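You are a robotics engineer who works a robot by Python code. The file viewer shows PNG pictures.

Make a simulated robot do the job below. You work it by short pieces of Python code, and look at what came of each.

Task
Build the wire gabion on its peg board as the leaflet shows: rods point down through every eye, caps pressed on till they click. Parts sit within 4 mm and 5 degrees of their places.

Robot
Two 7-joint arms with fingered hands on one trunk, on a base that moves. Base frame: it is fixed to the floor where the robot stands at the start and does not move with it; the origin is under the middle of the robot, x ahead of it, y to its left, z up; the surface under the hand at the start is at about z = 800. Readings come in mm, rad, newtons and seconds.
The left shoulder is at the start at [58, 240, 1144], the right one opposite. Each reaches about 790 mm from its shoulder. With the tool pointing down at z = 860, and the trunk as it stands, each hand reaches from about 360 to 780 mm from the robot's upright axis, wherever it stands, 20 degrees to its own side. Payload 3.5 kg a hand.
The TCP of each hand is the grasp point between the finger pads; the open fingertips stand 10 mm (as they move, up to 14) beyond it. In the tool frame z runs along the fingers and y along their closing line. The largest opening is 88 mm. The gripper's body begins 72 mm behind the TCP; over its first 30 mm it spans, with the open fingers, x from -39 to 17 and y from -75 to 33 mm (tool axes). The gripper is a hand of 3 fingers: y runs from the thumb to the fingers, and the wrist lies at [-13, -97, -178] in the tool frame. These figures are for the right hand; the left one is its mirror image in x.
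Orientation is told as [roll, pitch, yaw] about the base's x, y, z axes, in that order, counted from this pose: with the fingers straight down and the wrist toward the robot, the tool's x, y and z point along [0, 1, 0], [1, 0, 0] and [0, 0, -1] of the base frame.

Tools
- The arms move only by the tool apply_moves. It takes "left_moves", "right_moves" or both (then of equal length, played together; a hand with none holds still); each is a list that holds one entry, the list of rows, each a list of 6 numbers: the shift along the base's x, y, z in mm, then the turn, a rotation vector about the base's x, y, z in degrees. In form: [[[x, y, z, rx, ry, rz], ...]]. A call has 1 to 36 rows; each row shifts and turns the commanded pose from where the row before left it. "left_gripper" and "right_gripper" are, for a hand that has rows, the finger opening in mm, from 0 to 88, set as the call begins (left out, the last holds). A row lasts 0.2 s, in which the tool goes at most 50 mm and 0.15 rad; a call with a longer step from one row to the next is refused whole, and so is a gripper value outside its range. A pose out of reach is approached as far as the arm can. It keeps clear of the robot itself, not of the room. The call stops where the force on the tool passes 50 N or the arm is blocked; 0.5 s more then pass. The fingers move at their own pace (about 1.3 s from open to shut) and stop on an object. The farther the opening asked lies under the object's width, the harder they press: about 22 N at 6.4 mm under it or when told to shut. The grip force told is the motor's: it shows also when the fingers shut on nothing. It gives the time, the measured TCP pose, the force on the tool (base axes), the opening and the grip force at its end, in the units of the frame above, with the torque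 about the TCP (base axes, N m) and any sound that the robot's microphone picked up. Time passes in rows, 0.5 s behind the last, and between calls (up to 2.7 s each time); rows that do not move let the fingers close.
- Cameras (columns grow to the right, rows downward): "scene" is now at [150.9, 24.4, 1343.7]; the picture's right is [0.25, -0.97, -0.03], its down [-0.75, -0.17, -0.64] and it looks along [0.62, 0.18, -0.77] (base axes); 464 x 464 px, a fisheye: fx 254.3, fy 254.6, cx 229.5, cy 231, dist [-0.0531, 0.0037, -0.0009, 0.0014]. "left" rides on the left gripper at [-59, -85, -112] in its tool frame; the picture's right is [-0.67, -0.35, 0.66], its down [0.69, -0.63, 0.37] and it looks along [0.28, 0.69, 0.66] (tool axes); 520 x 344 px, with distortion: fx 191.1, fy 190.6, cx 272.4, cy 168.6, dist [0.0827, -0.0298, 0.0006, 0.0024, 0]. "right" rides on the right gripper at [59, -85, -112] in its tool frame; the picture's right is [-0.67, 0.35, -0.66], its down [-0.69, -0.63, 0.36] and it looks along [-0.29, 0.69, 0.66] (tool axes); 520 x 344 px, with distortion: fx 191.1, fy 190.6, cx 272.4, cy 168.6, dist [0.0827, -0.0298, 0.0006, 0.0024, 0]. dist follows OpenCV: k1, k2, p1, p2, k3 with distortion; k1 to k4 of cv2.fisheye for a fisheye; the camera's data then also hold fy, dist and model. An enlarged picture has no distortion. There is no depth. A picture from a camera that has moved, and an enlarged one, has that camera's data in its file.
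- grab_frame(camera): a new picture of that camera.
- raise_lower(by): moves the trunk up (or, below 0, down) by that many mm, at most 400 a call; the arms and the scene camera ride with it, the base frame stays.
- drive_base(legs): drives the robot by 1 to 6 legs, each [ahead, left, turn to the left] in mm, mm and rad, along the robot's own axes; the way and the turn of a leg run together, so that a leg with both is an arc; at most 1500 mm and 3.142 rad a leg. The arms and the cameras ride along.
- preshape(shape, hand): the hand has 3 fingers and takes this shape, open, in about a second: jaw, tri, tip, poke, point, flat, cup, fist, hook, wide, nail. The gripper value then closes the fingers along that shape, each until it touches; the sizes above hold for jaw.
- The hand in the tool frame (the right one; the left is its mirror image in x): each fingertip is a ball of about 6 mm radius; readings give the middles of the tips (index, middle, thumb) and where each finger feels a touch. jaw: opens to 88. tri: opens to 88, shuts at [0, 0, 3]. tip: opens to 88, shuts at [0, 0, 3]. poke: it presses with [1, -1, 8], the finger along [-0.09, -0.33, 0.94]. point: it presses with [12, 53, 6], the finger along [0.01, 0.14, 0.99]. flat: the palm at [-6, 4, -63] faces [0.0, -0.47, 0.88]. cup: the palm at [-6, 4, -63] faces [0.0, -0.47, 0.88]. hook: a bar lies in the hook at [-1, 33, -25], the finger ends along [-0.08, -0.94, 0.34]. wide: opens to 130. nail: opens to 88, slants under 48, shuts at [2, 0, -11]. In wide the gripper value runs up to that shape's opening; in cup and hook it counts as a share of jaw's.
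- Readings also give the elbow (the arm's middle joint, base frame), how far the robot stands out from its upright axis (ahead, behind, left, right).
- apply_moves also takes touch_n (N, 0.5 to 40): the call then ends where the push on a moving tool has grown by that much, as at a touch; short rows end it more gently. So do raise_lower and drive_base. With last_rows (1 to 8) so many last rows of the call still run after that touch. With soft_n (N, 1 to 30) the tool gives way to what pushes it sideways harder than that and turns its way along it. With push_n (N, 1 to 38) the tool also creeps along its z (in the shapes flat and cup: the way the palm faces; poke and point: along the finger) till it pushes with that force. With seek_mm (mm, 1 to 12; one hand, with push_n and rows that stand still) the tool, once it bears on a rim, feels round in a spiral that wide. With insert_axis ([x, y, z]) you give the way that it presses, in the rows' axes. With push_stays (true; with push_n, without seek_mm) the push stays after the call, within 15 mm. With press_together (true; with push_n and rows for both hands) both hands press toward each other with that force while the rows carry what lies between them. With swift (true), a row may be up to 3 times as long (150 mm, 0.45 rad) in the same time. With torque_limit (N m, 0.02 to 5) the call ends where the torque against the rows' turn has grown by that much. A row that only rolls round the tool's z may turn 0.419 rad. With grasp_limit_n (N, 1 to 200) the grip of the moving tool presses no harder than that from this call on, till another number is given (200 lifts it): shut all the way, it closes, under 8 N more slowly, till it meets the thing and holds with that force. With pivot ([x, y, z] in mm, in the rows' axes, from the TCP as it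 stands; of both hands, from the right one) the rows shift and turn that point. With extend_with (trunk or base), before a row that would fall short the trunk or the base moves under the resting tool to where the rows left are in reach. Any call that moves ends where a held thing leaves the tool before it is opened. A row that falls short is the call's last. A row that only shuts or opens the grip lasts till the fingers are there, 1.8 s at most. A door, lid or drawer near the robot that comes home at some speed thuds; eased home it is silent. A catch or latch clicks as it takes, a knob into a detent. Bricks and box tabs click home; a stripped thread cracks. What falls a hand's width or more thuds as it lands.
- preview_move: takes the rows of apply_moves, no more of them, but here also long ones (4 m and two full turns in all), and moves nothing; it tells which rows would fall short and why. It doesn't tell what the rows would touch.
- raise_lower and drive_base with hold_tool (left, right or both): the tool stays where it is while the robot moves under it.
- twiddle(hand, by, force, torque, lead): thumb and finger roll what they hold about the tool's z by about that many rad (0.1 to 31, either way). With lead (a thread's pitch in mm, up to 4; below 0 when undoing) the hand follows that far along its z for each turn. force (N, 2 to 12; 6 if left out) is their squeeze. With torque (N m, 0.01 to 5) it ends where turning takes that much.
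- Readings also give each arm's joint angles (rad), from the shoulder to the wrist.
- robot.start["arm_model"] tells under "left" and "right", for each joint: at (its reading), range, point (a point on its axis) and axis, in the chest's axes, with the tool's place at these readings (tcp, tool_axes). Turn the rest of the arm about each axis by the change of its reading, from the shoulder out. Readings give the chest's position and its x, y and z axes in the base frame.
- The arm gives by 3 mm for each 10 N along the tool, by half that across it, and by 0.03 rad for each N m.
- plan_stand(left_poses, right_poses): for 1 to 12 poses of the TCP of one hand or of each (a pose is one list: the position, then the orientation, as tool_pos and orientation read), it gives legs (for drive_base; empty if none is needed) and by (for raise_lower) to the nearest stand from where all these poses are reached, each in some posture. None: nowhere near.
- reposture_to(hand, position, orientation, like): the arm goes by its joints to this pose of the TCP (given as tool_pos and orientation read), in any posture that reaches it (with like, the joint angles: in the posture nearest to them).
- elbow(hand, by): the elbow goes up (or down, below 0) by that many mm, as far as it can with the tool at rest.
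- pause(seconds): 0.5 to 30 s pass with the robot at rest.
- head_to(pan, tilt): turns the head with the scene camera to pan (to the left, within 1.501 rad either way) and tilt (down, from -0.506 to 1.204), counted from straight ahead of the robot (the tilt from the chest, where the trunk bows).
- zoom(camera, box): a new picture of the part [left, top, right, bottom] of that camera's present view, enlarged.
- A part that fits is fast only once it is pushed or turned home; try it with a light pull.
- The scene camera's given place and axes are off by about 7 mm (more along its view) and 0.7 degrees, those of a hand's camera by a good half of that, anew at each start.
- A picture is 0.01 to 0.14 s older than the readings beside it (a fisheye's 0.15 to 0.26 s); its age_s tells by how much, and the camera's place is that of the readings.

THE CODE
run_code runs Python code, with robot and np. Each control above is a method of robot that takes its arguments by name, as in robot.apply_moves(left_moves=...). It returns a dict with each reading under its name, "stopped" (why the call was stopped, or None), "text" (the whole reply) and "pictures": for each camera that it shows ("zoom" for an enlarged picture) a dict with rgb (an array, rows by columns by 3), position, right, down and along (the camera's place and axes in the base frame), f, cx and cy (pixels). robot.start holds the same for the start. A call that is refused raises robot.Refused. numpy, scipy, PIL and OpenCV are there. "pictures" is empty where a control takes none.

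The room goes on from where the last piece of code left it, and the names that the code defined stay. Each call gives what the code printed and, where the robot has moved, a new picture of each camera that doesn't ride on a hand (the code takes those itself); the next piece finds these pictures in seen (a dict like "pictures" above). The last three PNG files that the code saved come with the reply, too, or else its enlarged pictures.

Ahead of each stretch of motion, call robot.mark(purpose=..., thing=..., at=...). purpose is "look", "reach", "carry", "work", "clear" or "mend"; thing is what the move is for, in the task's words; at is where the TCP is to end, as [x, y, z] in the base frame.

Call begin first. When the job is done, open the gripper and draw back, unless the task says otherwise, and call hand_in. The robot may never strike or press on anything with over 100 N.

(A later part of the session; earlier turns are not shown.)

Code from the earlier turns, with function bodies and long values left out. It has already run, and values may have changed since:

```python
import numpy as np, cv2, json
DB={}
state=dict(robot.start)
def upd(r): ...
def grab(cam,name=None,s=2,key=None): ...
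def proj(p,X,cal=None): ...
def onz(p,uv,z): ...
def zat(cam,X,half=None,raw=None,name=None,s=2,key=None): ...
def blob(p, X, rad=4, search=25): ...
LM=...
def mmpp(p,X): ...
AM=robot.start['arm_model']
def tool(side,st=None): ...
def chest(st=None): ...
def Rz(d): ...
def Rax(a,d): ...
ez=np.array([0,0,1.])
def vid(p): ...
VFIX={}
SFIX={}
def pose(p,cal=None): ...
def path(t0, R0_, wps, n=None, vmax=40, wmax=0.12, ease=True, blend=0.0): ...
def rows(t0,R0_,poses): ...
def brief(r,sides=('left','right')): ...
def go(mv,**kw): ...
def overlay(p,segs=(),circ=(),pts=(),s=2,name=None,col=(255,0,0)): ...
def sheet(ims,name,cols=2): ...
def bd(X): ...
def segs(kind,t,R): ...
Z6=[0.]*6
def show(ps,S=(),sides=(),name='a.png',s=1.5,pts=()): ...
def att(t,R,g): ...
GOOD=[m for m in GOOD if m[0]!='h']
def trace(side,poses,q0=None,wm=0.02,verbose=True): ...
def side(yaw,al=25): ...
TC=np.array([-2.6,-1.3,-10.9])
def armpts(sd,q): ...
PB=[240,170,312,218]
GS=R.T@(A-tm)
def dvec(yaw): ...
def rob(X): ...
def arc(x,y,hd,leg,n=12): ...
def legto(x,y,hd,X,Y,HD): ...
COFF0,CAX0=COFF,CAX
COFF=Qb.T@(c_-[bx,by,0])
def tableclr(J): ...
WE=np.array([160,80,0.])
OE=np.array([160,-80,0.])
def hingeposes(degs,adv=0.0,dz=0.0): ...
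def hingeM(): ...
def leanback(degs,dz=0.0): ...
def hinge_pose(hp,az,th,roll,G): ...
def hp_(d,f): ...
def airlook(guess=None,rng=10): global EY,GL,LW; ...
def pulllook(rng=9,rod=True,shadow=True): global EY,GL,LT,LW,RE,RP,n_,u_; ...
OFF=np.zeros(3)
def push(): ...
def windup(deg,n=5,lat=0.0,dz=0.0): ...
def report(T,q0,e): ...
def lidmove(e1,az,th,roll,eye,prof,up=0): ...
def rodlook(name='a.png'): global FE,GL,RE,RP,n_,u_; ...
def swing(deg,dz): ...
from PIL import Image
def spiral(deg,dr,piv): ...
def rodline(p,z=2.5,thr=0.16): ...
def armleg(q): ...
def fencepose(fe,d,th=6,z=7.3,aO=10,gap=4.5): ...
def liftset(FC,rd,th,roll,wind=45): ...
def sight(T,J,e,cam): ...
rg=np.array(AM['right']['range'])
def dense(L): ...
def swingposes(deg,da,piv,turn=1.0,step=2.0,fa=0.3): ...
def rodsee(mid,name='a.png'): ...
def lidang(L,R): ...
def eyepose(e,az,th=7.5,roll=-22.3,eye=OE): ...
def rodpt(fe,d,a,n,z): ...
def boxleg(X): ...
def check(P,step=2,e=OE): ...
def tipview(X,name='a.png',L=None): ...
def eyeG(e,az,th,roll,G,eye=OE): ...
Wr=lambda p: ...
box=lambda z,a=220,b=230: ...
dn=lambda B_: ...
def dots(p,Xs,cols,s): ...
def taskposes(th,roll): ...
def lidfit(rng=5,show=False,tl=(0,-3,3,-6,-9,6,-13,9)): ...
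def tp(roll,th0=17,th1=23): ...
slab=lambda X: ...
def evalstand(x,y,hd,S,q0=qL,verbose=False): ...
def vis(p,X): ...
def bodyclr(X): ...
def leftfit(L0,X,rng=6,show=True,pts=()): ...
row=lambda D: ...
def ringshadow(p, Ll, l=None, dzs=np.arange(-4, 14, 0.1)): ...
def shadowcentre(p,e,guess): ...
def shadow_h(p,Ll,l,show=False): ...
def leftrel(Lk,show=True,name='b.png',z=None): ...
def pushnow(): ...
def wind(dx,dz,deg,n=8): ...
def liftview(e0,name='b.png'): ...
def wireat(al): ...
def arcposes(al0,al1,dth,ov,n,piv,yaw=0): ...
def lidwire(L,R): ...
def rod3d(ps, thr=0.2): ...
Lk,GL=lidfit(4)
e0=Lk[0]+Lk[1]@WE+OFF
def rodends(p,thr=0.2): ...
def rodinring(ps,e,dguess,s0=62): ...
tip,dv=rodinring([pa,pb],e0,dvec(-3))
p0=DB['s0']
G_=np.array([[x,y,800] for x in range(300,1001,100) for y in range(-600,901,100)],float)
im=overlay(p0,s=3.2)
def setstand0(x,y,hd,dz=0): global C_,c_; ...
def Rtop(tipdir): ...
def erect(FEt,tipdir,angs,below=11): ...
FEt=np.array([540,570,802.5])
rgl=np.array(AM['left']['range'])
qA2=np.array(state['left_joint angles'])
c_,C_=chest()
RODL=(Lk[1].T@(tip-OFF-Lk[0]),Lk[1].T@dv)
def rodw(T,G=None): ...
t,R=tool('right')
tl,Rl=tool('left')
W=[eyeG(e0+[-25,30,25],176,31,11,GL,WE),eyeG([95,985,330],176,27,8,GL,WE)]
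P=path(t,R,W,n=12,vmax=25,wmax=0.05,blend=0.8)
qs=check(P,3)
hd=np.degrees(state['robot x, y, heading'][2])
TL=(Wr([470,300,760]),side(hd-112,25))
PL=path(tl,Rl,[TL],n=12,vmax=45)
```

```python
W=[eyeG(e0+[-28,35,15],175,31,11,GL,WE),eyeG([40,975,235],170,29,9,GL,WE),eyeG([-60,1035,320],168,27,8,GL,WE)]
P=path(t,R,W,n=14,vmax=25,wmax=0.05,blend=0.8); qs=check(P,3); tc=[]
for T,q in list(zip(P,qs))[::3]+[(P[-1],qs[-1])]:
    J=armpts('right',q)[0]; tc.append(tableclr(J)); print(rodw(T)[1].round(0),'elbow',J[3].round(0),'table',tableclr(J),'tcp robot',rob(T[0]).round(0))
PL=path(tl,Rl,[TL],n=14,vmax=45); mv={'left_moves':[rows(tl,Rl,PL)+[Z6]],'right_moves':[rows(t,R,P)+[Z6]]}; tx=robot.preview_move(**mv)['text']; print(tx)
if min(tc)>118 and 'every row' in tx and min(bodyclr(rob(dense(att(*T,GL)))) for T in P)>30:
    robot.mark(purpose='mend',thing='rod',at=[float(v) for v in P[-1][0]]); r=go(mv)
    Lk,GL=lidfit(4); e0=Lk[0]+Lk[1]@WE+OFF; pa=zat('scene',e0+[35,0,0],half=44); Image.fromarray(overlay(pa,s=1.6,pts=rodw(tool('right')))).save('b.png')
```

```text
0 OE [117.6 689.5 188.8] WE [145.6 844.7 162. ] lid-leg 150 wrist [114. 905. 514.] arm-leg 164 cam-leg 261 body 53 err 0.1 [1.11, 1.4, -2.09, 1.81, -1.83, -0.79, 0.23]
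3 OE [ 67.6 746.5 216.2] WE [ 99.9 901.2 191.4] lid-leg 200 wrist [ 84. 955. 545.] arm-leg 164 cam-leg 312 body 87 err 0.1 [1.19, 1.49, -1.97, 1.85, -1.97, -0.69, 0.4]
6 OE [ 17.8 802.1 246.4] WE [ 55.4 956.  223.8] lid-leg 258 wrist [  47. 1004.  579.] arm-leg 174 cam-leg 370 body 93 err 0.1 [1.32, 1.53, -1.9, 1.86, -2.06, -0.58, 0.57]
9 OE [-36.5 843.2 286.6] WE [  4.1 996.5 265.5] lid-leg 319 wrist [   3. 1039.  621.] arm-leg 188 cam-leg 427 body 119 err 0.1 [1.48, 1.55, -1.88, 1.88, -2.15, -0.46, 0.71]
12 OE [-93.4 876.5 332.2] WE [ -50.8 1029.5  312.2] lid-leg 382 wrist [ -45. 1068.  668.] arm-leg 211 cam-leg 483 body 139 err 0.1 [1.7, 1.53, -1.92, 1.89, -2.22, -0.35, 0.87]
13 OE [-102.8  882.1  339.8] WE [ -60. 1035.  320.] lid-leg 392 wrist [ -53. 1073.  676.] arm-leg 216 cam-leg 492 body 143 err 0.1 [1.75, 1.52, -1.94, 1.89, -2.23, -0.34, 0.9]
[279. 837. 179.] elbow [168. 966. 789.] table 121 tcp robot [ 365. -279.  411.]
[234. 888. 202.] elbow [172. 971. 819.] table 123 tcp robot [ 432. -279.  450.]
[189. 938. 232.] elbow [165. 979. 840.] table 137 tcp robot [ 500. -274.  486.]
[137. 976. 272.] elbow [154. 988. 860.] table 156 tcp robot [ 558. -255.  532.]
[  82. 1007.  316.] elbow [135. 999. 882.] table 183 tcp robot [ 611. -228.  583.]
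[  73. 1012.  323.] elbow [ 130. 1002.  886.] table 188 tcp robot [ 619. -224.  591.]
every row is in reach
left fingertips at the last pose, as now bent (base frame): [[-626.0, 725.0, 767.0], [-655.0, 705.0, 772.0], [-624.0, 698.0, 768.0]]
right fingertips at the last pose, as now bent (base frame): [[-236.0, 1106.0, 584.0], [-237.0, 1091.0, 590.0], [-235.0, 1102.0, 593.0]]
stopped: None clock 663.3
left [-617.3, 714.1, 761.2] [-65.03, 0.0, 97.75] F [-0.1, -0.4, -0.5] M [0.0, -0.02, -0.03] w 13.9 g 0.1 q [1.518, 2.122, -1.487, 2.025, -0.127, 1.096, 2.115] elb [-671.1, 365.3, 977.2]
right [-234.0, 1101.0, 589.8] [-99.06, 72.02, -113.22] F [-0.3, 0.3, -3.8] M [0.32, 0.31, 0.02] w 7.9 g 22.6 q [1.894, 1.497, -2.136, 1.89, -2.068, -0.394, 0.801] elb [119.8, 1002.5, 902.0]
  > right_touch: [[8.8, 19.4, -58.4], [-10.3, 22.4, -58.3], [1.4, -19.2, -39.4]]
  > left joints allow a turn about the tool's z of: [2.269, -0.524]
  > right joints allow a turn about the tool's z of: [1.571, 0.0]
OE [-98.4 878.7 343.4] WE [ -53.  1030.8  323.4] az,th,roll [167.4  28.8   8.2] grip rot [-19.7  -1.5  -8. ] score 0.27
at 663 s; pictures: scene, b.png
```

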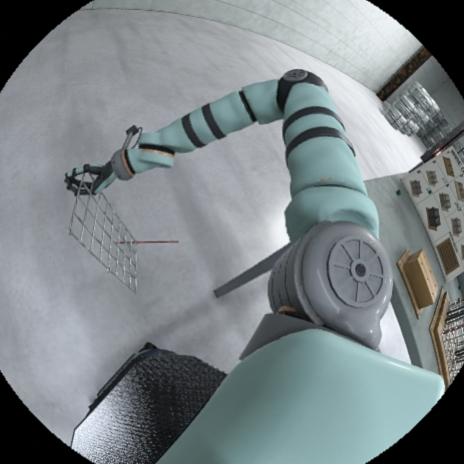

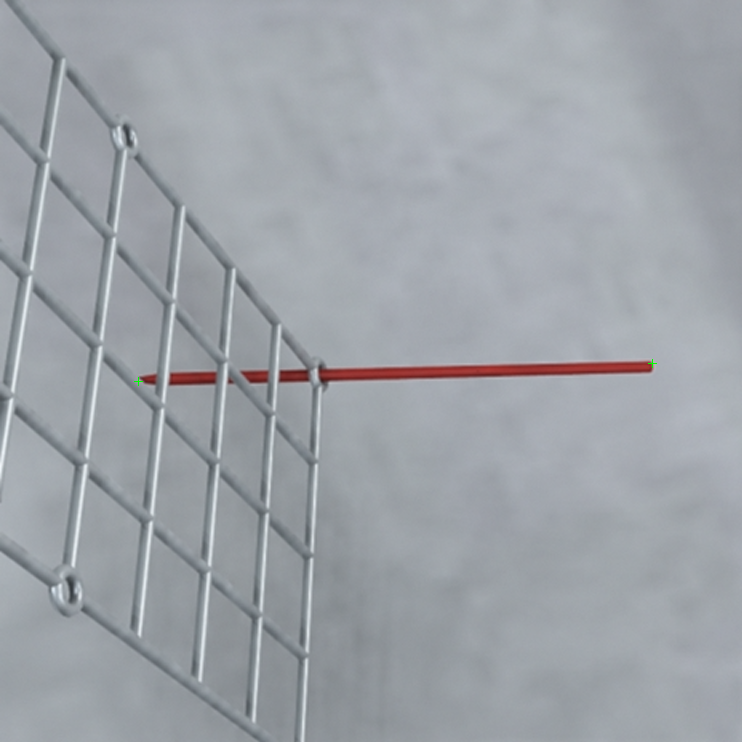

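```python
x0,y0,hd0=state['robot x, y, heading']; H0=np.degrees(hd0); t,R=tool('right'); tl,Rl=tool('left'); qr=np.array(state['right_joint angles'])
S1=(100,600,5); td=70; FEt=np.array([535,570,802.5]); eLay=FEt+134*dvec(td)+[0,0,5]
eR=(eLay-[S1[0],S1[1],0])@Rz(S1[2]); print(eR)
for by in(229,300,360):
    up=273+by-229; setstand0(x0,y0,H0,by-229)
    Ta=(t+[0,0,up],R); Tc=eyeG(Wr([eR[0]-20,eR[1]-20,925]),H0+td-S1[2],26,9,GL,WE)
    P=path(t,R,[Ta],n=8)+path(*Ta,[Tc],n=14); Q=trace('right',P,q0=qr,verbose=False)
    print('by',by)
    for i in(7,11,15,18,21):
        J,tt,_=armpts('right',Q[i]); print('   ',Q[i].round(2).tolist(),'m %.2f'%np.minimum(Q[i]-rg[:,0],rg[:,1]-Q[i]).min(),'el',rob(J[3]).round(0),'wr',rob(J[5]).round(0),'err %.1f'%np.linalg.norm(tt-P[i][0]))
    setstand0(*S1,by-229); PP=[eyeG(eLay+[0,0,h]+s_*dvec(td),td,th,12,GL,WE) for h,s_,th in((110,-20,26),(50,0,24),(0,0,18),(0,40,18),(0,78,18),(120,90,18))]
    for q,T in zip(trace('right',PP,q0=Q[-1],verbose=False),PP):
        J,tt,_=armpts('right',q); print('  lay',q.round(2).tolist(),'m %.2f'%np.minimum(q-rg[:,0],rg[:,1]-q).min(),'el',J[3].round(0),'wr',J[5].round(0),'err %.1f'%np.linalg.norm(tt-T[0]))
c_,C_=chest()
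```

```text
[487.4  53.6 807.5]
by 229
    [1.49, 1.04, -2.1, 1.33, -2.29, -0.61, 1.36] m 0.46 el [ 312. -424. 1157.] wr [ 503. -367.  950.] err 0.0
    [1.77, 1.02, -2.13, 1.61, -2.28, -0.38, 1.36] m 0.44 el [ 325. -398. 1223.] wr [ 502. -268. 1038.] err 0.0
    [2.09, 0.83, -2.17, 1.66, -2.22, -0.3, 1.53] m 0.40 el [ 335. -325. 1298.] wr [ 503. -153. 1139.] err 0.0
    [2.31, 0.61, -2.21, 1.52, -2.21, -0.39, 1.84] m 0.36 el [ 323. -246. 1348.] wr [ 503.  -66. 1215.] err 0.0
    [2.44, 0.41, -2.24, 1.28, -2.25, -0.55, 2.19] m 0.33 el [ 304. -179. 1367.] wr [ 504.    7. 1278.] err 0.0
  lay [2.38, 0.38, -2.25, 1.16, -2.27, -0.62, 2.28] m 0.32 el [ 430.  455. 1347.] wr [ 627.  649. 1268.] err 0.0
  lay [2.24, 0.36, -2.16, 1.17, -2.25, -0.5, 2.07] m 0.40 el [ 453.  454. 1310.] wr [ 629.  656. 1208.] err 0.0
  lay [2.02, 0.52, -1.93, 1.37, -2.26, -0.3, 1.65] m 0.61 el [ 482.  395. 1267.] wr [ 617.  622. 1154.] err 0.0
  lay [2.05, 0.37, -1.99, 1.16, -2.23, -0.38, 1.77] m 0.57 el [ 476.  442. 1260.] wr [ 630.  660. 1153.] err 0.0
  lay [2.05, 0.19, -2.07, 0.9, -2.23, -0.49, 1.95] m 0.49 el [ 465.  488. 1243.] wr [ 643.  695. 1153.] err 0.1
  lay [2.25, 0.15, -2.2, 0.69, -2.28, -0.71, 2.41] m 0.37 el [ 437.  512. 1292.] wr [ 647.  706. 1273.] err 0.1
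by 300
    [1.48, 1.05, -2.09, 1.33, -2.31, -0.6, 1.37] m 0.48 el [ 311. -425. 1227.] wr [ 503. -367. 1021.] err 0.0
    [1.71, 1.0, -2.1, 1.58, -2.28, -0.38, 1.32] m 0.47 el [ 328. -397. 1278.] wr [ 502. -268. 1090.] err 0.0
    [1.96, 0.82, -2.1, 1.64, -2.19, -0.25, 1.39] m 0.47 el [ 347. -330. 1334.] wr [ 503. -153. 1169.] err 0.0
    [2.16, 0.61, -2.14, 1.54, -2.14, -0.3, 1.6] m 0.43 el [ 346. -255. 1378.] wr [ 503.  -66. 1229.] err 0.0
    [2.3, 0.4, -2.18, 1.34, -2.17, -0.42, 1.9] m 0.38 el [ 329. -184. 1402.] wr [ 504.    7. 1278.] err 0.0
  lay [2.25, 0.36, -2.21, 1.22, -2.19, -0.5, 2.01] m 0.35 el [ 452.  453. 1384.] wr [ 627.  649. 1268.] err 0.0
  lay [2.08, 0.33, -2.12, 1.17, -2.18, -0.42, 1.83] m 0.44 el [ 472.  453. 1336.] wr [ 629.  656. 1208.] err 0.0
  lay [1.84, 0.47, -1.88, 1.32, -2.2, -0.27, 1.42] m 0.66 el [ 494.  396. 1281.] wr [ 617.  622. 1154.] err 0.0
  lay [1.88, 0.31, -1.95, 1.11, -2.17, -0.36, 1.56] m 0.61 el [ 487.  444. 1278.] wr [ 630.  660. 1153.] err 0.1
  lay [1.9, 0.13, -2.05, 0.83, -2.19, -0.48, 1.78] m 0.51 el [ 471.  493. 1263.] wr [ 643.  695. 1153.] err 0.1
  lay [2.15, 0.15, -2.16, 0.79, -2.22, -0.6, 2.16] m 0.41 el [ 451.  506. 1335.] wr [ 647.  706. 1273.] err 0.1
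by 360
    [1.48, 1.05, -2.08, 1.33, -2.33, -0.6, 1.38] m 0.49 el [ 310. -426. 1285.] wr [ 503. -367. 1081.] err 0.0
    [1.66, 0.98, -2.07, 1.55, -2.27, -0.38, 1.29] m 0.49 el [ 330. -397. 1324.] wr [ 502. -268. 1134.] err 0.0
    [1.85, 0.8, -2.04, 1.61, -2.17, -0.23, 1.28] m 0.52 el [ 354. -333. 1363.] wr [ 503. -153. 1195.] err 0.0
    [2.01, 0.59, -2.07, 1.52, -2.11, -0.24, 1.41] m 0.50 el [ 361. -261. 1397.] wr [ 503.  -66. 1240.] err 0.0
    [2.15, 0.38, -2.13, 1.35, -2.1, -0.33, 1.66] m 0.44 el [ 350. -189. 1421.] wr [ 504.    7. 1278.] err 0.0
  lay [2.12, 0.34, -2.18, 1.21, -2.13, -0.44, 1.81] m 0.39 el [ 469.  452. 1406.] wr [ 627.  649. 1268.] err 0.0
  lay [1.95, 0.28, -2.1, 1.12, -2.13, -0.4, 1.66] m 0.47 el [ 481.  456. 1351.] wr [ 629.  656. 1208.] err 0.0
  lay [1.71, 0.41, -1.88, 1.23, -2.13, -0.31, 1.27] m 0.69 el [ 496.  404. 1295.] wr [ 617.  622. 1154.] err 0.0
  lay [1.75, 0.24, -1.96, 1.0, -2.13, -0.4, 1.45] m 0.60 el [ 486.  453. 1292.] wr [ 630.  660. 1153.] err 0.1
  lay [1.76, 0.04, -2.07, 0.68, -2.17, -0.53, 1.72] m 0.45 el [ 465.  504. 1273.] wr [ 643.  695. 1153.] err 0.1
  lay [2.03, 0.12, -2.13, 0.79, -2.19, -0.54, 1.98] m 0.44 el [ 461.  506. 1359.] wr [ 648.  707. 1273.] err 0.0
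at 663 s; pictures: none, as the robot has not moved
```

```python
robot.mark(purpose='mend',thing='rod',at=[float(v) for v in t+[0,0,273]])
r=upd(robot.raise_lower(by=229)); brief(r); c_,C_=chest(); print(c_,state['trunk travel left (down, up)'] if 'trunk travel left (down, up)' in state else '')
Lk,GL=lidfit(4); t,R=tool('right'); tl,Rl=tool('left'); print(rob(t),rob(tl))
S1=(100,615,5); eR=(eLay-[S1[0],S1[1],0])@Rz(S1[2])
Tc=eyeG(Wr([eR[0]-15,eR[1]-25,925]),H0+td-S1[2],27,9,GL,WE); TL=(Wr([380,470,1060]),side(H0-105,35))
P=path(t,R,[Tc],n=18); PL=path(tl,Rl,[TL],n=10); PL+=[PL[-1]]*8
qs=trace('right',P,verbose=False); print([q.round(2).tolist() for q in qs[::4]],trace('left',PL,verbose=False)[-1].round(2).tolist())
print('lid to left hand',min(np.linalg.norm(dense(att(*T,GL))-TLk[0],axis=1).min() for T,TLk in zip(P,PL)),'body',min(bodyclr(rob(np.vstack([dense(att(*T,GL)),*rodw(T)]))) for T in P))
mv={'left_moves':[rows(tl,Rl,PL)],'right_moves':[rows(t,R,P)]}; print(robot.preview_move(**mv)['text'])
```

```text
stopped: None clock 666.7
left [-616.4, 714.0, 988.3] [-64.97, -0.11, 97.86] F [0.5, 0.4, -0.3] M [0.0, -0.01, -0.01] w 13.9 g 0.0 q [0.941, 1.55, -1.157, 1.566, -0.372, 1.112, 2.307] elb [-663.8, 344.0, 1160.9]
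right [-235.9, 1101.8, 816.4] [-100.15, 71.91, -114.19] F [-0.1, -0.2, -4.0] M [0.31, 0.28, -0.04] w 8.3 g 21.9 q [1.435, 0.953, -2.171, 1.227, -2.103, -0.7, 1.239] elb [70.2, 933.2, 1127.8]
  > right_touch: [[7.8, 20.8, -58.7], [-9.4, 23.5, -58.0], [2.6, -19.6, -38.5]]
[-133.3  467.2 1152.7] [-229.0, 226.0]
OE [-101.3  880.1  568.5] WE [ -54.6 1031.9  549.7] az,th,roll [166.6  28.6   7.7] grip rot [-19.7  -0.8  -8.4] score 0.30
[ 619.4 -222.8  816.4] [470.5 299.7 988.3]
[[1.45, 0.96, -2.15, 1.25, -2.14, -0.66, 1.26], [1.69, 0.99, -2.12, 1.55, -2.22, -0.42, 1.27], [1.96, 0.89, -2.16, 1.65, -2.21, -0.32, 1.42], [2.23, 0.71, -2.21, 1.58, -2.21, -0.38, 1.73], [2.42, 0.49, -2.25, 1.34, -2.27, -0.57, 2.16]] [0.85, 1.98, -1.23, 1.44, -0.38, 1.53, 1.98]
lid to left hand 315.67511245052145 body 81.8732072295839
every row is in reach
left fingertips at the last pose, as now bent (base frame): [[-730.0, 561.0, 1069.0], [-755.0, 539.0, 1079.0], [-724.0, 535.0, 1070.0]]
right fingertips at the last pose, as now bent (base frame): [[-555.0, 878.0, 1194.0], [-552.0, 864.0, 1199.0], [-553.0, 874.0, 1202.0]]
at 667 s; pictures: scene, 6308_zoom.png, 6309_zoom.png, 6310_zoom.png
```

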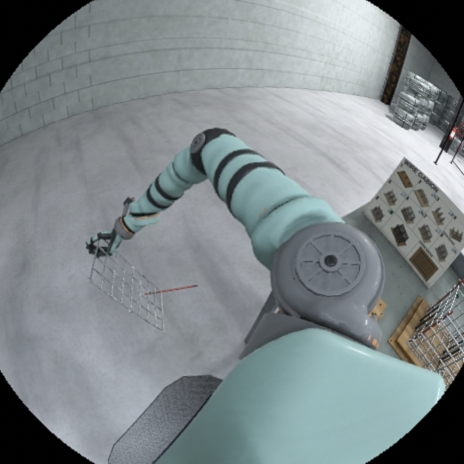

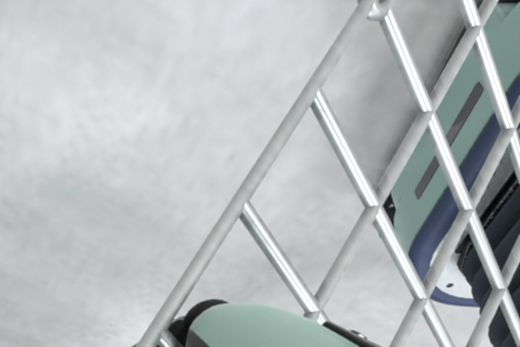

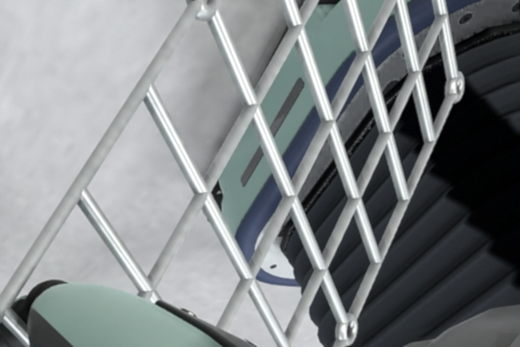

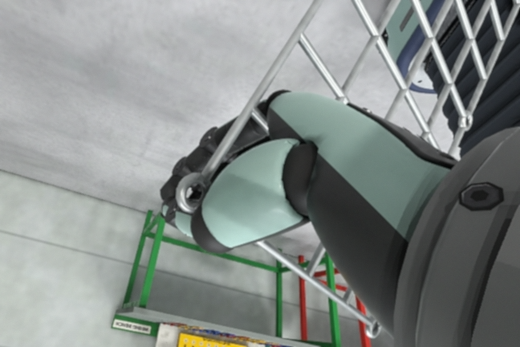

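```python
robot.mark(purpose='mend',thing='rod',at=[float(v) for v in Tc[0]]); r=go(mv)
Lk,GL=lidfit(4); t,R=tool('right'); tl,Rl=tool('left')
for S1 in((55,615,5),(52,660,5),(52,660,-3)):
    setstand0(*S1); PP=[eyeG(eLay+[0,0,h]+s_*dvec(td),td,th,12,GL,WE) for h,s_,th in((110,-20,26),(0,0,18),(0,78,18),(120,60,18))]; print(S1)
    for q,T in zip(trace('right',PP,verbose=False),PP):
        J,tt,_=armpts('right',q); print('  lay',q.round(2).tolist(),'m %.2f'%np.minimum(q-rg[:,0],rg[:,1]-q).min(),'el',J[3].round(0),'wr',J[5].round(0),'err %.1f'%np.linalg.norm(tt-T[0]))
    PE=erect(FEt,td,np.arange(75,-1,-15)); Q=trace('left',[PE[0]]*3+PE,q0=qA2,verbose=False)[3:]
    for q,T in((Q[0],PE[0]),(Q[-1],PE[-1])):
        J,tt,_=armpts('left',q); print('   L',q.round(2).tolist(),'m %.2f'%np.minimum(q-rgl[:,0],rgl[:,1]-q).min(),'el',J[3].round(0),'wr',J[5].round(0),'err %.1f'%np.linalg.norm(tt-T[0]))
c_,C_=chest()
S1=(52,650,5); leg=legto(x0,y0,hd0,S1[0],S1[1],np.radians(S1[2])); print(leg)
car=rob(np.vstack([dense(att(t,R,GL))[::5],*rodw((t,R)),t,tl]))
for x,y,h in arc(x0,y0,hd0,leg,8):
    X=np.array([x,y,0])+car@Rz(np.degrees(h)).T; b=bd(X); over=(b[:,0]>-234)&(b[:,1]<635)
    print(round(x),round(y),round(np.degrees(h)),'to edge %.0f'%(-234-bd([x,y,0])[0]),'to leg %.0f'%boxleg([x,y,0]),'over table:',(X[over].min(0).round(0),X[over].max(0).round(0)) if over.any() else None)
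```

```text
stopped: None clock 671.7
left [-720.2, 550.8, 1062.7] [-55.46, 0.29, 104.45] F [-0.2, -1.4, -0.1] M [0.01, 0.03, 0.04] w 13.9 g 0.1 q [0.792, 1.993, -1.169, 1.457, -0.37, 1.536, 1.984] elb [-618.7, 264.1, 1256.3]
right [-556.0, 872.7, 1199.2] [-103.59, 70.65, -99.98] F [-0.3, -0.3, -3.4] M [0.21, 0.37, -0.04] w 8.5 g 22.6 q [2.505, 0.421, -2.349, 1.306, -2.096, -0.661, 2.147] elb [-120.3, 794.0, 1378.0]
  > right_touch: [[8.0, 20.1, -57.5], [-9.9, 22.9, -57.4], [1.5, -19.0, -38.0]]
  > left joints allow a turn about the tool's z of: [1.222, -0.698]
  > right joints allow a turn about the tool's z of: [1.047, -1.222]
OE [-369.2  697.1  949.3] WE [-370.1  855.7  927.9] az,th,roll [184.3  26.9   8.6] grip rot [-19.4  -0.6  -8.5] score 0.39
(55, 615, 5)
  lay [2.28, 0.31, -2.34, 0.88, -2.21, -0.86, 2.4] m 0.22 el [ 400.  483. 1315.] wr [ 630.  649. 1267.] err 0.1
  lay [2.05, 0.44, -2.11, 1.12, -2.16, -0.59, 1.82] m 0.46 el [ 434.  434. 1264.] wr [ 621.  622. 1153.] err 0.1
  lay [1.94, 0.06, -2.2, 0.46, -2.26, -0.81, 2.26] m 0.37 el [ 416.  528. 1195.] wr [ 646.  696. 1152.] err 0.3
  lay [2.17, 0.19, -2.21, 0.56, -2.29, -0.89, 2.48] m 0.36 el [ 408.  511. 1273.] wr [ 641.  679. 1273.] err 0.0
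   L [1.44, 0.97, -1.67, 1.48, 0.27, 0.68, 2.2] m 0.80 el [ 343. 1044. 1150.] wr [ 552.  901. 1014.] err 0.0
   L [1.83, 0.24, -2.12, 1.56, 0.93, -0.82, 2.15] m 0.45 el [ 410.  817. 1182.] wr [453. 627. 971.] err 0.0
(52, 660, 5)
  lay [2.3, 0.44, -2.34, 1.03, -2.21, -0.85, 2.31] m 0.22 el [ 399.  492. 1332.] wr [ 630.  649. 1267.] err 0.1
  lay [2.05, 0.56, -2.12, 1.24, -2.15, -0.62, 1.77] m 0.44 el [ 432.  442. 1274.] wr [ 621.  622. 1153.] err 0.0
  lay [1.99, 0.26, -2.16, 0.77, -2.21, -0.74, 2.06] m 0.40 el [ 429.  526. 1231.] wr [ 647.  696. 1153.] err 0.1
  lay [2.21, 0.36, -2.2, 0.82, -2.25, -0.84, 2.33] m 0.36 el [ 409.  511. 1303.] wr [ 641.  679. 1273.] err 0.0
   L [1.45, 0.88, -1.65, 1.48, 0.33, 0.57, 2.22] m 0.79 el [ 356. 1066. 1142.] wr [ 552.  901. 1014.] err 0.0
   L [1.85, 0.1, -2.11, 1.41, 1.06, -0.8, 2.09] m 0.46 el [ 399.  822. 1175.] wr [453. 627. 971.] err 0.0
(52, 660, -3)
  lay [2.23, 0.19, -2.31, 0.69, -2.21, -1.03, 2.48] m 0.26 el [ 380.  509. 1291.] wr [ 629.  649. 1267.] err 0.2
  lay [2.05, 0.31, -2.13, 0.97, -2.16, -0.76, 1.94] m 0.43 el [ 403.  463. 1253.] wr [ 621.  622. 1153.] err 0.1
  lay [1.9, -0.1, -2.19, 0.23, -2.3, -0.95, 2.37] m 0.19 el [ 383.  560. 1166.] wr [ 635.  697. 1151.] err 3.3
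  lay [2.08, 0.0, -2.16, 0.23, -2.32, -1.12, 2.63] m 0.19 el [ 381.  552. 1229.] wr [ 636.  679. 1271.] err 1.4
   L [1.34, 1.1, -1.57, 1.65, 0.39, 0.5, 2.15] m 0.85 el [ 371. 1081. 1145.] wr [ 552.  901. 1014.] err 0.0
   L [1.71, 0.33, -1.98, 1.58, 0.99, -1.01, 2.13] m 0.59 el [ 438.  846. 1156.] wr [453. 627. 971.] err 0.0
[303.92867621291896, -75.83377343896305, -2.0007335374002837]
-123 453 120 to edge 418 to leg 560 over table: None
-129 492 105 to edge 420 to leg 540 over table: None
-125 531 91 to edge 413 to leg 514 over table: None
-112 567 77 to edge 396 to leg 482 over table: None
-89 600 62 to edge 371 to leg 447 over table: None
-60 625 48 to edge 340 to leg 408 over table: (array([300., 864., 931.]), array([300., 864., 931.]))
-25 643 34 to edge 304 to leg 369 over table: (array([383., 785., 931.]), array([383., 785., 931.]))
13 651 19 to edge 265 to leg 332 over table: (array([293., 688., 923.]), array([ 491.,  901., 1089.]))
52 650 5 to edge 226 to leg 300 over table: (array([372., 579., 923.]), array([ 622.,  892., 1236.]))
at 672 s; pictures: scene, 6314_zoom.png, 6315_zoom.png, 6316_zoom.png
```

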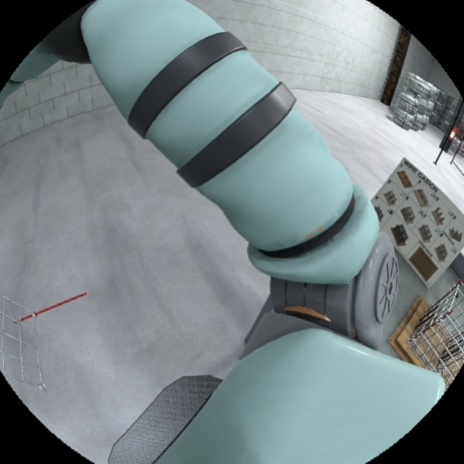

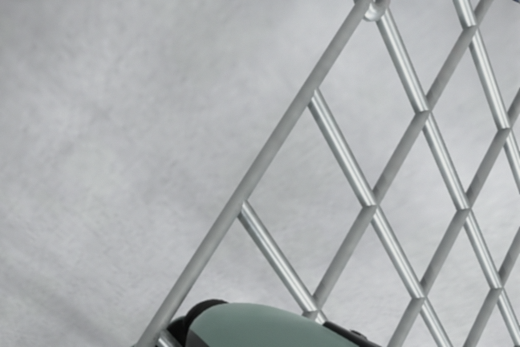

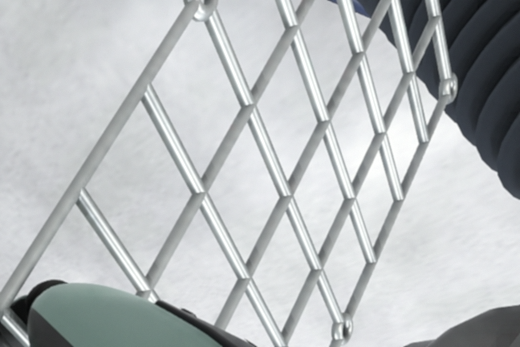

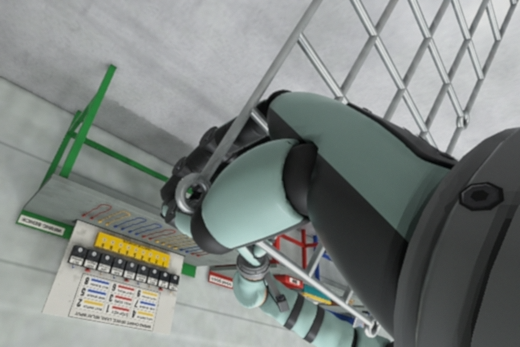

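```python
S1=(52,640,8); leg=legto(x0,y0,hd0,S1[0],S1[1],np.radians(S1[2]))
robot.mark(purpose='mend',thing='rod',at=[float(v) for v in np.array([S1[0],S1[1],0])+Rz(S1[2])@rob(t)])
r=upd(robot.drive_base(legs=[leg])); brief(r); state['stand']=8; print(state['robot x, y, heading'])
r=upd(robot.head_to(pan=-0.1,tilt=0.75)); c_,C_=chest()
Image.fromarray(np.vstack([cv2.resize(grab('left')['rgb'],None,fx=2,fy=2)])).save('b.png'); Image.fromarray(cv2.resize(grab('scene')['rgb'],None,fx=2,fy=2)).save('c.png')
```

```text
stopped: None clock 676.6
left [348.6, 1164.0, 1061.8] [-55.06, 0.0, -6.47] F [0.1, 0.2, -0.2] M [0.02, -0.01, 0.0] w 13.9 g 0.1 q [0.792, 1.998, -1.169, 1.463, -0.365, 1.532, 1.979] elb [46.4, 1172.4, 1256.5]
right [590.6, 897.1, 1200.5] [-103.65, 70.59, 149.14] F [-0.2, 0.1, -2.4] M [0.25, -0.33, 0.01] w 7.7 g 21.5 q [2.506, 0.421, -2.349, 1.307, -2.096, -0.66, 2.147] elb [364.1, 515.7, 1377.7]
  > right_touch: [[7.9, 20.2, -58.2], [-9.5, 22.2, -56.6], [1.9, -18.7, -38.8]]
  > cut short: leg 1
[50.1, 642.2, 0.16]
at 678 s; pictures: scene, b.png, c.png
```

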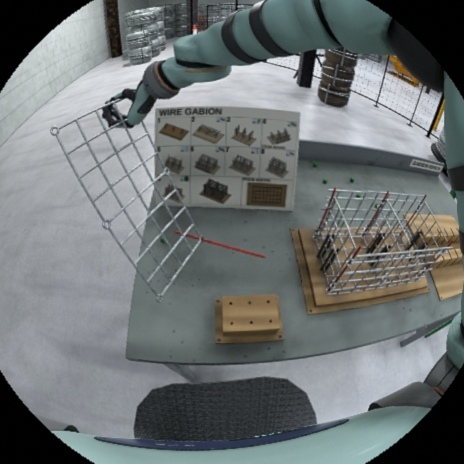

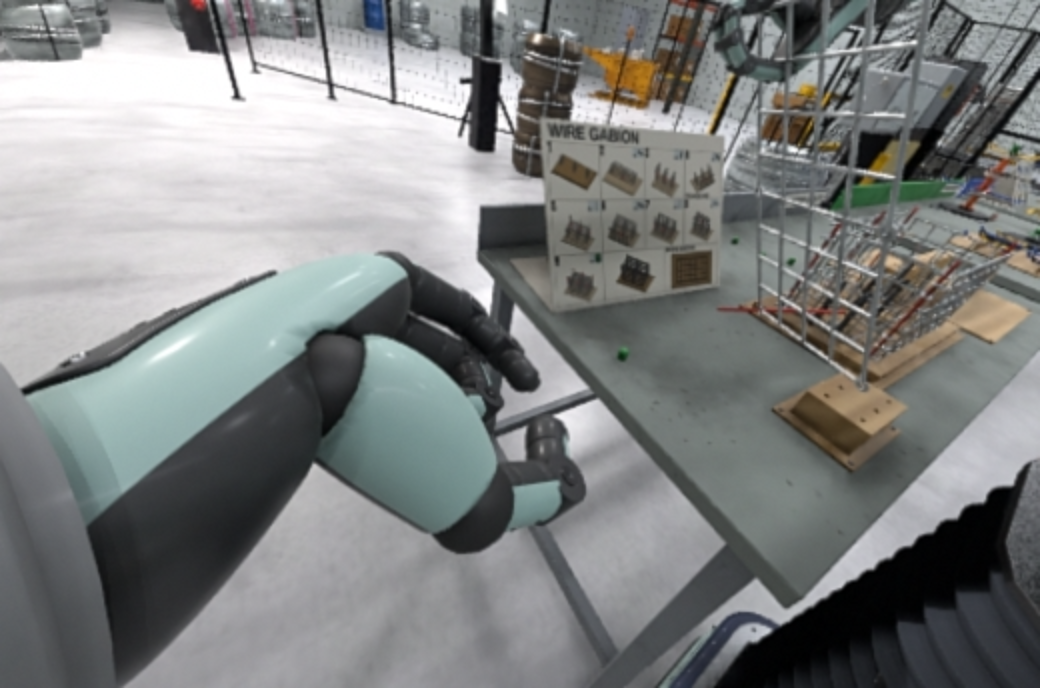

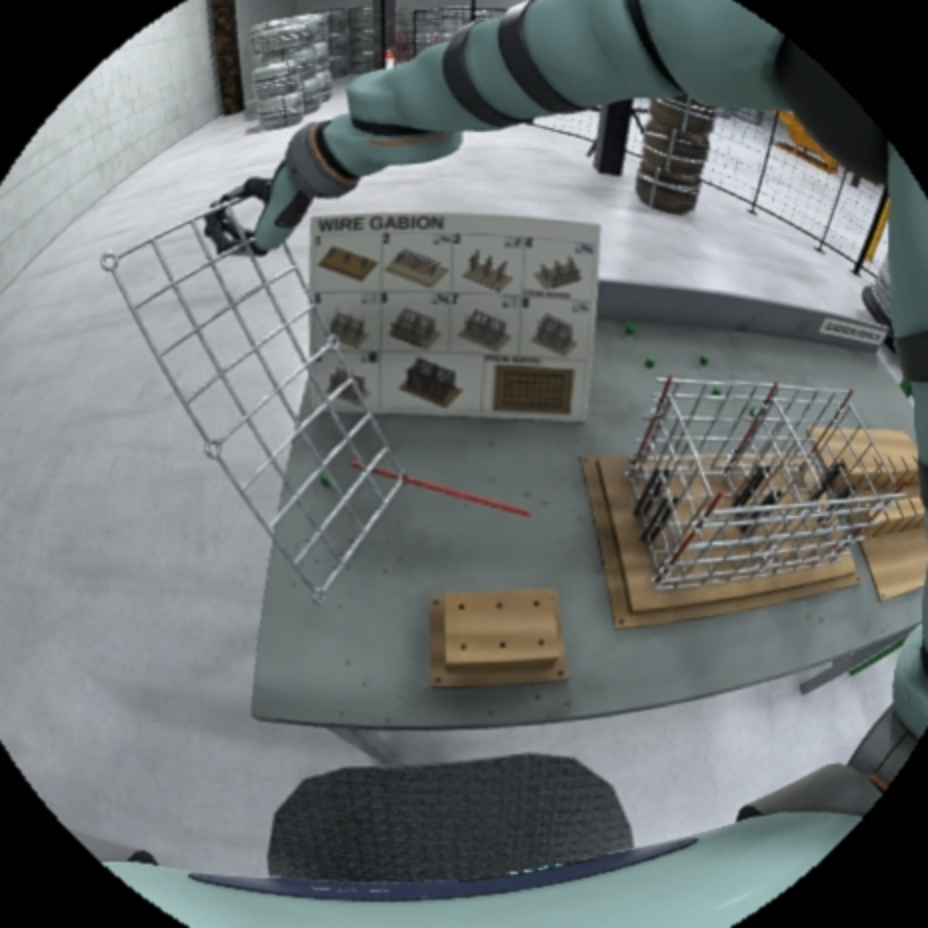

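```python
print(SFIX,GOOD)
def standfix(cams=('scene',),names=None,gate=9,verbose=True):
    ob=[]
    for cam in cams:
        raw=grab(cam); VFIX.pop(vid(raw),None); R_,t_=pose(raw)
        for n in names or GOOD:
            X=LM[n]; dd=(X-t_)@R_
            if dd[2]<0.5*np.linalg.norm(dd): continue
            p=zat(cam,X,raw=raw)
            if p is None: continue
            u=blob(p,X,3.7,gate/mmpp(p,X))
            if u is not None: ob.append((n,X,onz(p,u[None],X[2])[0]))
            del DB[p['key']]
    if verbose: print({n:(Y-X)[:2].round(1).tolist() for n,X,Y in ob})
    return ob
ob=standfix(names=[n for n in LM if n[0] in 'sbh']);
OFF[:]=0; Lk,GL=lidfit(4); e0=Lk[0]+Lk[1]@WE
pa=zat('scene',e0-35*dvec(td),half=70); pb=zat('left',e0-35*dvec(td),half=70); tip,dv=rodinring([pa,pb],e0,-dvec(td+3),65); print(tip,tip+200*dv)
sheet([overlay(pa,segs('flat',*Lk),s=1.5,pts=[tip,tip+200*dv,eLay,FEt]),overlay(pb,segs('flat',*Lk),s=1.5,pts=[tip,tip+200*dv,eLay,FEt])],'b.png')
```

```text
{0: array([-0.3, -0.8, -0. ])} ['sFL', 'sFR', 'sBL', 'sBR', 'rFL', 'rFR', 'rBL', 'bFL', 'bFR', 'bBR']
{'hFL': [1.4, -0.8], 'hFM': [-6.8, 1.6], 'hBL': [3.5, 0.5], 'hBM': [7.2, -5.6], 'hBR': [9.4, -9.2], 'sFL': [0.3, 0.5], 'sFR': [0.8, 0.7], 'sBL': [-0.9, 1.2], 'sBR': [0.1, -5.9], 'bFL': [0.1, 0.9], 'bFR': [-0.0, 0.9]}
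OE [361.3 785.8 950.8] WE [509.6 729.6 929.3] az,th,roll [73.2 27.3  8.7] grip rot [-19.7  -0.2  -8.6] score 0.29
rod az -126.8 elev 20.6 through 6.5 res [ 15.7 -12.5 -11.7  14.7 -16.3  -8.6  20.5  19.4 -17.6 -20.  -11.4   2.1]
[513.2 734.4 927. ] [401.1 584.5 997.5]
at 678 s; pictures: b.png
```

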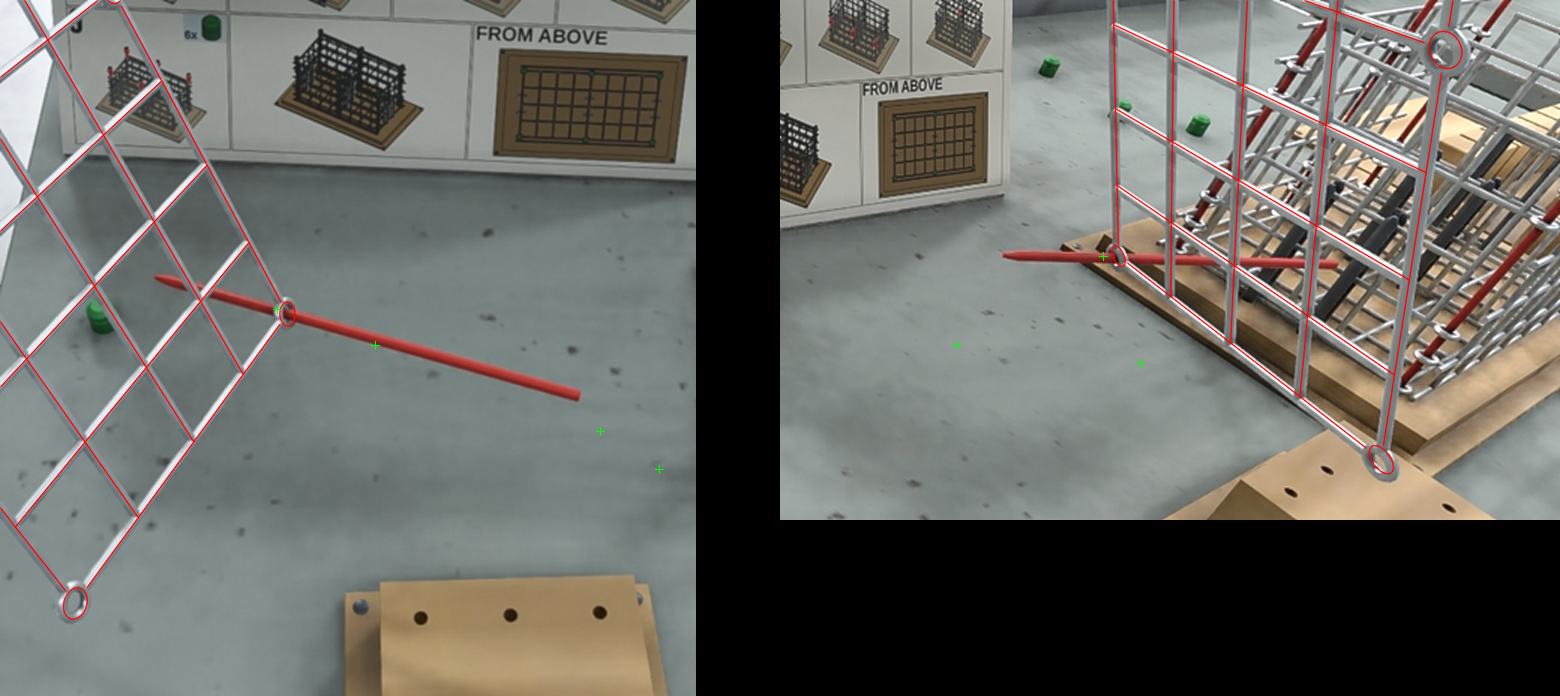

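```python
td=75; FEt=np.array([525,555,802.5]); eLay=FEt+135*dvec(td)+[0,0,7]
for st in((80,300,5),(78,330,5),(76,350,8)):
    setstand0(*st); PE=erect(FEt,td,np.arange(75,-1,-15)); Q=trace('left',[PE[0]]*3+PE,q0=qA2,verbose=False)[3:]; print(st)
    for q,T in((Q[0],PE[0]),(Q[2],PE[2]),(Q[-1],PE[-1])):
        J,tt,_=armpts('left',q); print('   L',q.round(2).tolist(),'m %.2f'%np.minimum(q-rgl[:,0],rgl[:,1]-q).min(),'el',J[3].round(0),'wr',J[5].round(0),'err %.1f'%np.linalg.norm(tt-T[0]))
    for yw in(-115,-130):
        for z in(1200,1020):
            Rf=side(yw,15); T=(np.r_[LM['hFM'][:2],z]-Rf@GS,Rf); q=trace('left',[T]*3,q0=Q[0],verbose=False)[-1]; J,tt,_=armpts('left',q); print('   ins',yw,z,q.round(2).tolist(),'m %.2f'%np.minimum(q-rgl[:,0],rgl[:,1]-q).min(),'el',J[3].round(0),'wr',J[5].round(0))
c_,C_=chest(); t,R=tool('right')
W=[eyeG(eLay+[-12,10,55],td,25,10,GL,WE),eyeG(eLay+[0,0,22],td,21,11,GL,WE),eyeG(eLay+[0,0,5],td,18,11,GL,WE)]
P=path(t,R,W,vmax=18,wmax=0.04,blend=0.5); qs=trace('right',P+[eyeG(eLay+78*dvec(td),td,18,11,GL,WE)],verbose=False); print([q.round(2).tolist() for q in qs[-2:]],len(P)); L=att(*P[-1],GL); print(L[0]+L[1]@OE,P[-1][0])
```

```text
(80, 300, 5)
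   L [1.23, 1.34, -1.69, 1.05, -0.14, 1.56, 2.0] m 0.88 el [ 276.  805. 1155.] wr [ 513.  886. 1014.] err 0.0
   L [1.41, 1.5, -1.78, 1.68, -0.23, 0.66, 2.22] m 0.78 el [ 247.  817. 1203.] wr [ 482.  769. 1044.] err 0.0
   L [1.7, 1.08, -2.32, 1.98, 0.24, -0.62, 2.18] m 0.25 el [ 354.  741. 1209.] wr [438. 605. 971.] err 0.0
   ins -115 1200 [1.9, 1.1, -1.54, 2.16, 0.77, 0.05, 2.44] m 0.36 el [ 351.  721. 1276.] wr [ 450.  458. 1219.]
   ins -115 1020 [1.26, 0.91, -1.39, 2.06, 0.39, -0.02, 2.3] m 0.45 el [ 364.  724. 1104.] wr [ 450.  458. 1039.]
   ins -130 1200 [2.06, 1.01, -1.78, 1.95, 0.45, 0.56, 2.48] m 0.52 el [ 359.  690. 1306.] wr [ 500.  456. 1219.]
   ins -130 1020 [1.53, 0.85, -1.66, 1.86, 0.27, 0.46, 2.24] m 0.65 el [ 393.  694. 1159.] wr [ 500.  456. 1039.]
(78, 330, 5)
   L [1.26, 1.36, -1.7, 1.19, -0.08, 1.42, 2.03] m 0.87 el [ 272.  837. 1162.] wr [ 513.  886. 1014.] err 0.0
   L [1.46, 1.47, -1.82, 1.74, -0.18, 0.55, 2.26] m 0.74 el [ 256.  841. 1206.] wr [ 482.  769. 1044.] err 0.0
   L [1.7, 1.01, -2.28, 1.99, 0.33, -0.7, 2.18] m 0.29 el [ 366.  756. 1204.] wr [438. 605. 971.] err 0.0
   ins -115 1200 [1.86, 1.0, -1.47, 2.11, 0.8, -0.05, 2.46] m 0.40 el [ 370.  730. 1264.] wr [ 450.  458. 1219.]
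   ins -115 1020 [1.27, 0.81, -1.37, 2.02, 0.4, -0.09, 2.32] m 0.49 el [ 377.  730. 1093.] wr [ 450.  458. 1039.]
   ins -130 1200 [2.07, 0.93, -1.75, 1.91, 0.52, 0.5, 2.47] m 0.53 el [ 371.  697. 1306.] wr [ 500.  456. 1219.]
   ins -130 1020 [1.54, 0.77, -1.65, 1.82, 0.32, 0.4, 2.25] m 0.70 el [ 403.  701. 1154.] wr [ 500.  456. 1039.]
(76, 350, 8)
   L [1.31, 1.27, -1.7, 1.2, -0.07, 1.34, 2.08] m 0.87 el [ 267.  854. 1158.] wr [ 513.  886. 1014.] err 0.0
   L [1.53, 1.35, -1.87, 1.73, -0.15, 0.5, 2.29] m 0.70 el [ 260.  855. 1206.] wr [ 482.  769. 1044.] err 0.0
   L [1.74, 0.87, -2.27, 1.94, 0.39, -0.7, 2.2] m 0.30 el [ 368.  757. 1205.] wr [438. 605. 971.] err 0.0
   ins -115 1200 [1.89, 0.87, -1.47, 2.03, 0.8, -0.05, 2.47] m 0.49 el [ 370.  730. 1265.] wr [ 450.  458. 1219.]
   ins -115 1020 [1.34, 0.68, -1.41, 1.93, 0.41, -0.08, 2.33] m 0.58 el [ 376.  730. 1093.] wr [ 450.  458. 1039.]
   ins -130 1200 [2.08, 0.79, -1.73, 1.81, 0.53, 0.51, 2.48] m 0.53 el [ 369.  696. 1305.] wr [ 500.  456. 1219.]
   ins -130 1020 [1.58, 0.64, -1.65, 1.72, 0.31, 0.42, 2.27] m 0.73 el [ 399.  700. 1152.] wr [ 500.  456. 1039.]
[[2.06, 0.72, -2.07, 1.42, -2.23, -0.57, 1.71], [2.03, 0.44, -2.09, 1.07, -2.23, -0.64, 1.88]] 10
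[410.7 735.2 843.5] [ 637.7  807.8 1110.8]
at 678 s; pictures: none, as the robot has not moved
```

```python
import inspect
p=grab('scene','a.png',2)
```

```text
at 678 s; pictures: a.png
```

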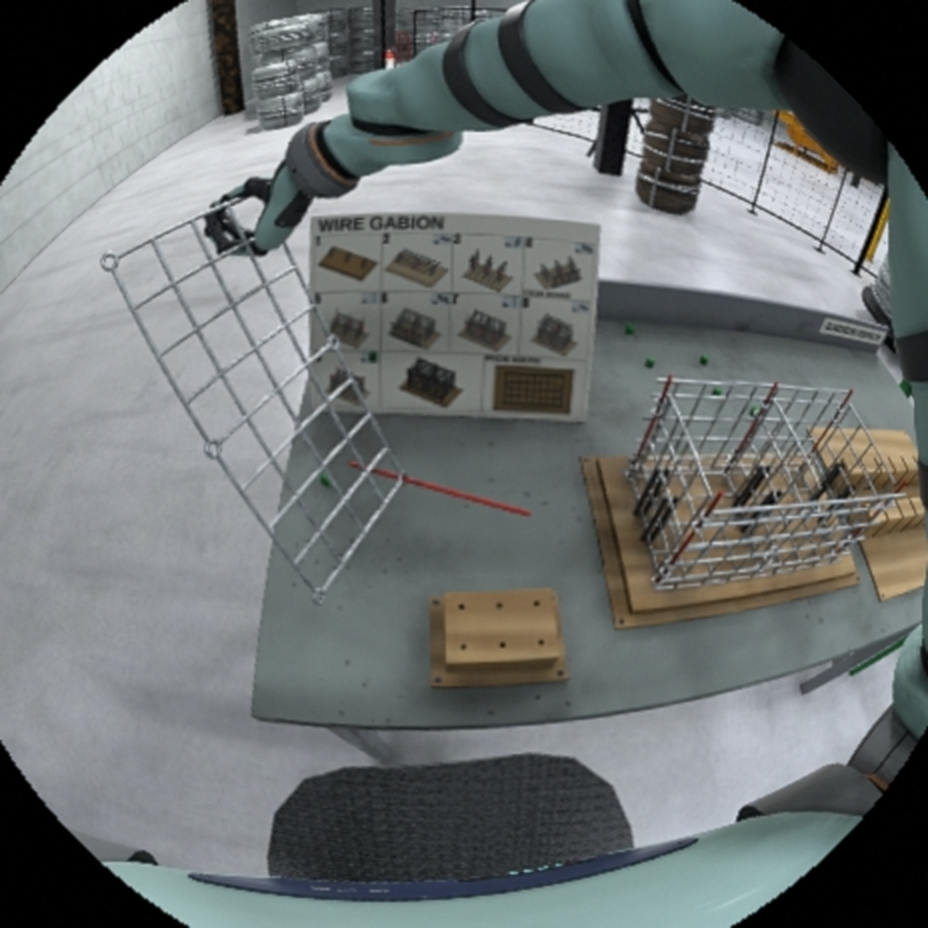

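```python
c_,C_=chest()
print(td,FEt,eLay,OFF)
qs=trace('right',P,verbose=False)
for i,T in enumerate(P):
    L=att(*T,GL); D=dense(L); a,b=rodw(T)
    inblk=D[(D[:,0]>320)&(D[:,0]<450)&(D[:,1]>540)&(D[:,1]<695)]
    print(i,'TCP',T[0].round(0),'WE',(L[0]+L[1]@WE).round(1),'OE',(L[0]+L[1]@OE).round(1),'minz %.1f'%D[:,2].min(),'rod',a.round(0),b.round(0),'ang',np.round(lidang(L,T[1]),0),'blk',inblk[:,2].min().round(0) if len(inblk) else None,qs[i].round(2).tolist())
T=P[-1]; L=att(*T,GL)
show([p],segs('flat',*L)+[np.array(rodw(T))],name='a.png',s=2)
Image.fromarray(overlay(p,segs('flat',*L)+[np.array(rodw(T))],s=2)).save('a.png')
```

```text
75 [525.  555.  802.5] [559.9 685.4 809.5] [0. 0. 0.]
0 TCP [ 596.  894. 1195.] WE [513.4 726.2 922.9] OE [365.  782.  944.7] minz 918.1 rod [530. 789. 921.] [479. 596. 926.] ang [73. 27.  9.] blk None [2.46, 0.44, -2.31, 1.29, -2.17, -0.64, 2.16]
1 TCP [ 603.  885. 1183.] WE [520.9 719.5 910.1] OE [372.4 774.5 932.7] minz 905.3 rod [537. 783. 909.] [487. 589. 912.] ang [74. 27.  9.] blk None [2.41, 0.47, -2.27, 1.3, -2.21, -0.62, 2.13]
2 TCP [ 610.  876. 1172.] WE [528.5 712.7 897.4] OE [379.8 767.  920.7] minz 892.6 rod [545. 776. 897.] [495. 582. 898.] ang [74. 26.  9.] blk None [2.36, 0.5, -2.25, 1.3, -2.24, -0.62, 2.1]
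3 TCP [ 618.  867. 1160.] WE [536.  706.  884.6] OE [387.1 759.4 908.7] minz 879.8 rod [552. 769. 885.] [503. 575. 885.] ang [74. 26. 10.] blk None [2.31, 0.52, -2.23, 1.3, -2.26, -0.62, 2.07]
4 TCP [ 625.  859. 1149.] WE [543.6 699.3 871.9] OE [394.5 751.9 896.7] minz 867.1 rod [559. 763. 872.] [511. 569. 871.] ang [75. 25. 10.] blk None [2.27, 0.54, -2.21, 1.3, -2.27, -0.62, 2.04]
5 TCP [ 631.  848. 1139.] WE [549.9 693.6 858.9] OE [400.8 745.6 884.6] minz 854.0 rod [566. 757. 860.] [518. 563. 856.] ang [75. 24. 10.] blk None [2.23, 0.57, -2.19, 1.31, -2.28, -0.62, 2.0]
6 TCP [ 636.  836. 1130.] WE [554.8 689.6 845.3] OE [405.8 741.2 872.4] minz 840.4 rod [571. 753. 849.] [522. 559. 838.] ang [75. 23. 11.] blk None [2.18, 0.61, -2.16, 1.33, -2.27, -0.61, 1.93]
7 TCP [ 640.  824. 1121.] WE [558.6 685.9 832.5] OE [409.8 737.1 860.9] minz 827.4 rod [575. 749. 838.] [526. 556. 822.] ang [75. 21. 11.] blk None [2.13, 0.65, -2.13, 1.35, -2.26, -0.6, 1.86]
8 TCP [ 639.  813. 1114.] WE [559.9 685.4 820.3] OE [410.8 735.6 849.1] minz 815.2 rod [576. 748. 828.] [527. 556. 805.] ang [75. 19. 11.] blk None [2.08, 0.7, -2.09, 1.4, -2.24, -0.58, 1.76]
9 TCP [ 638.  808. 1111.] WE [559.9 685.4 814.5] OE [410.7 735.2 843.5] minz 809.4 rod [576. 748. 823.] [527. 556. 796.] ang [75. 18. 11.] blk None [2.06, 0.72, -2.07, 1.42, -2.23, -0.57, 1.71]
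at 678 s; pictures: a.png
```

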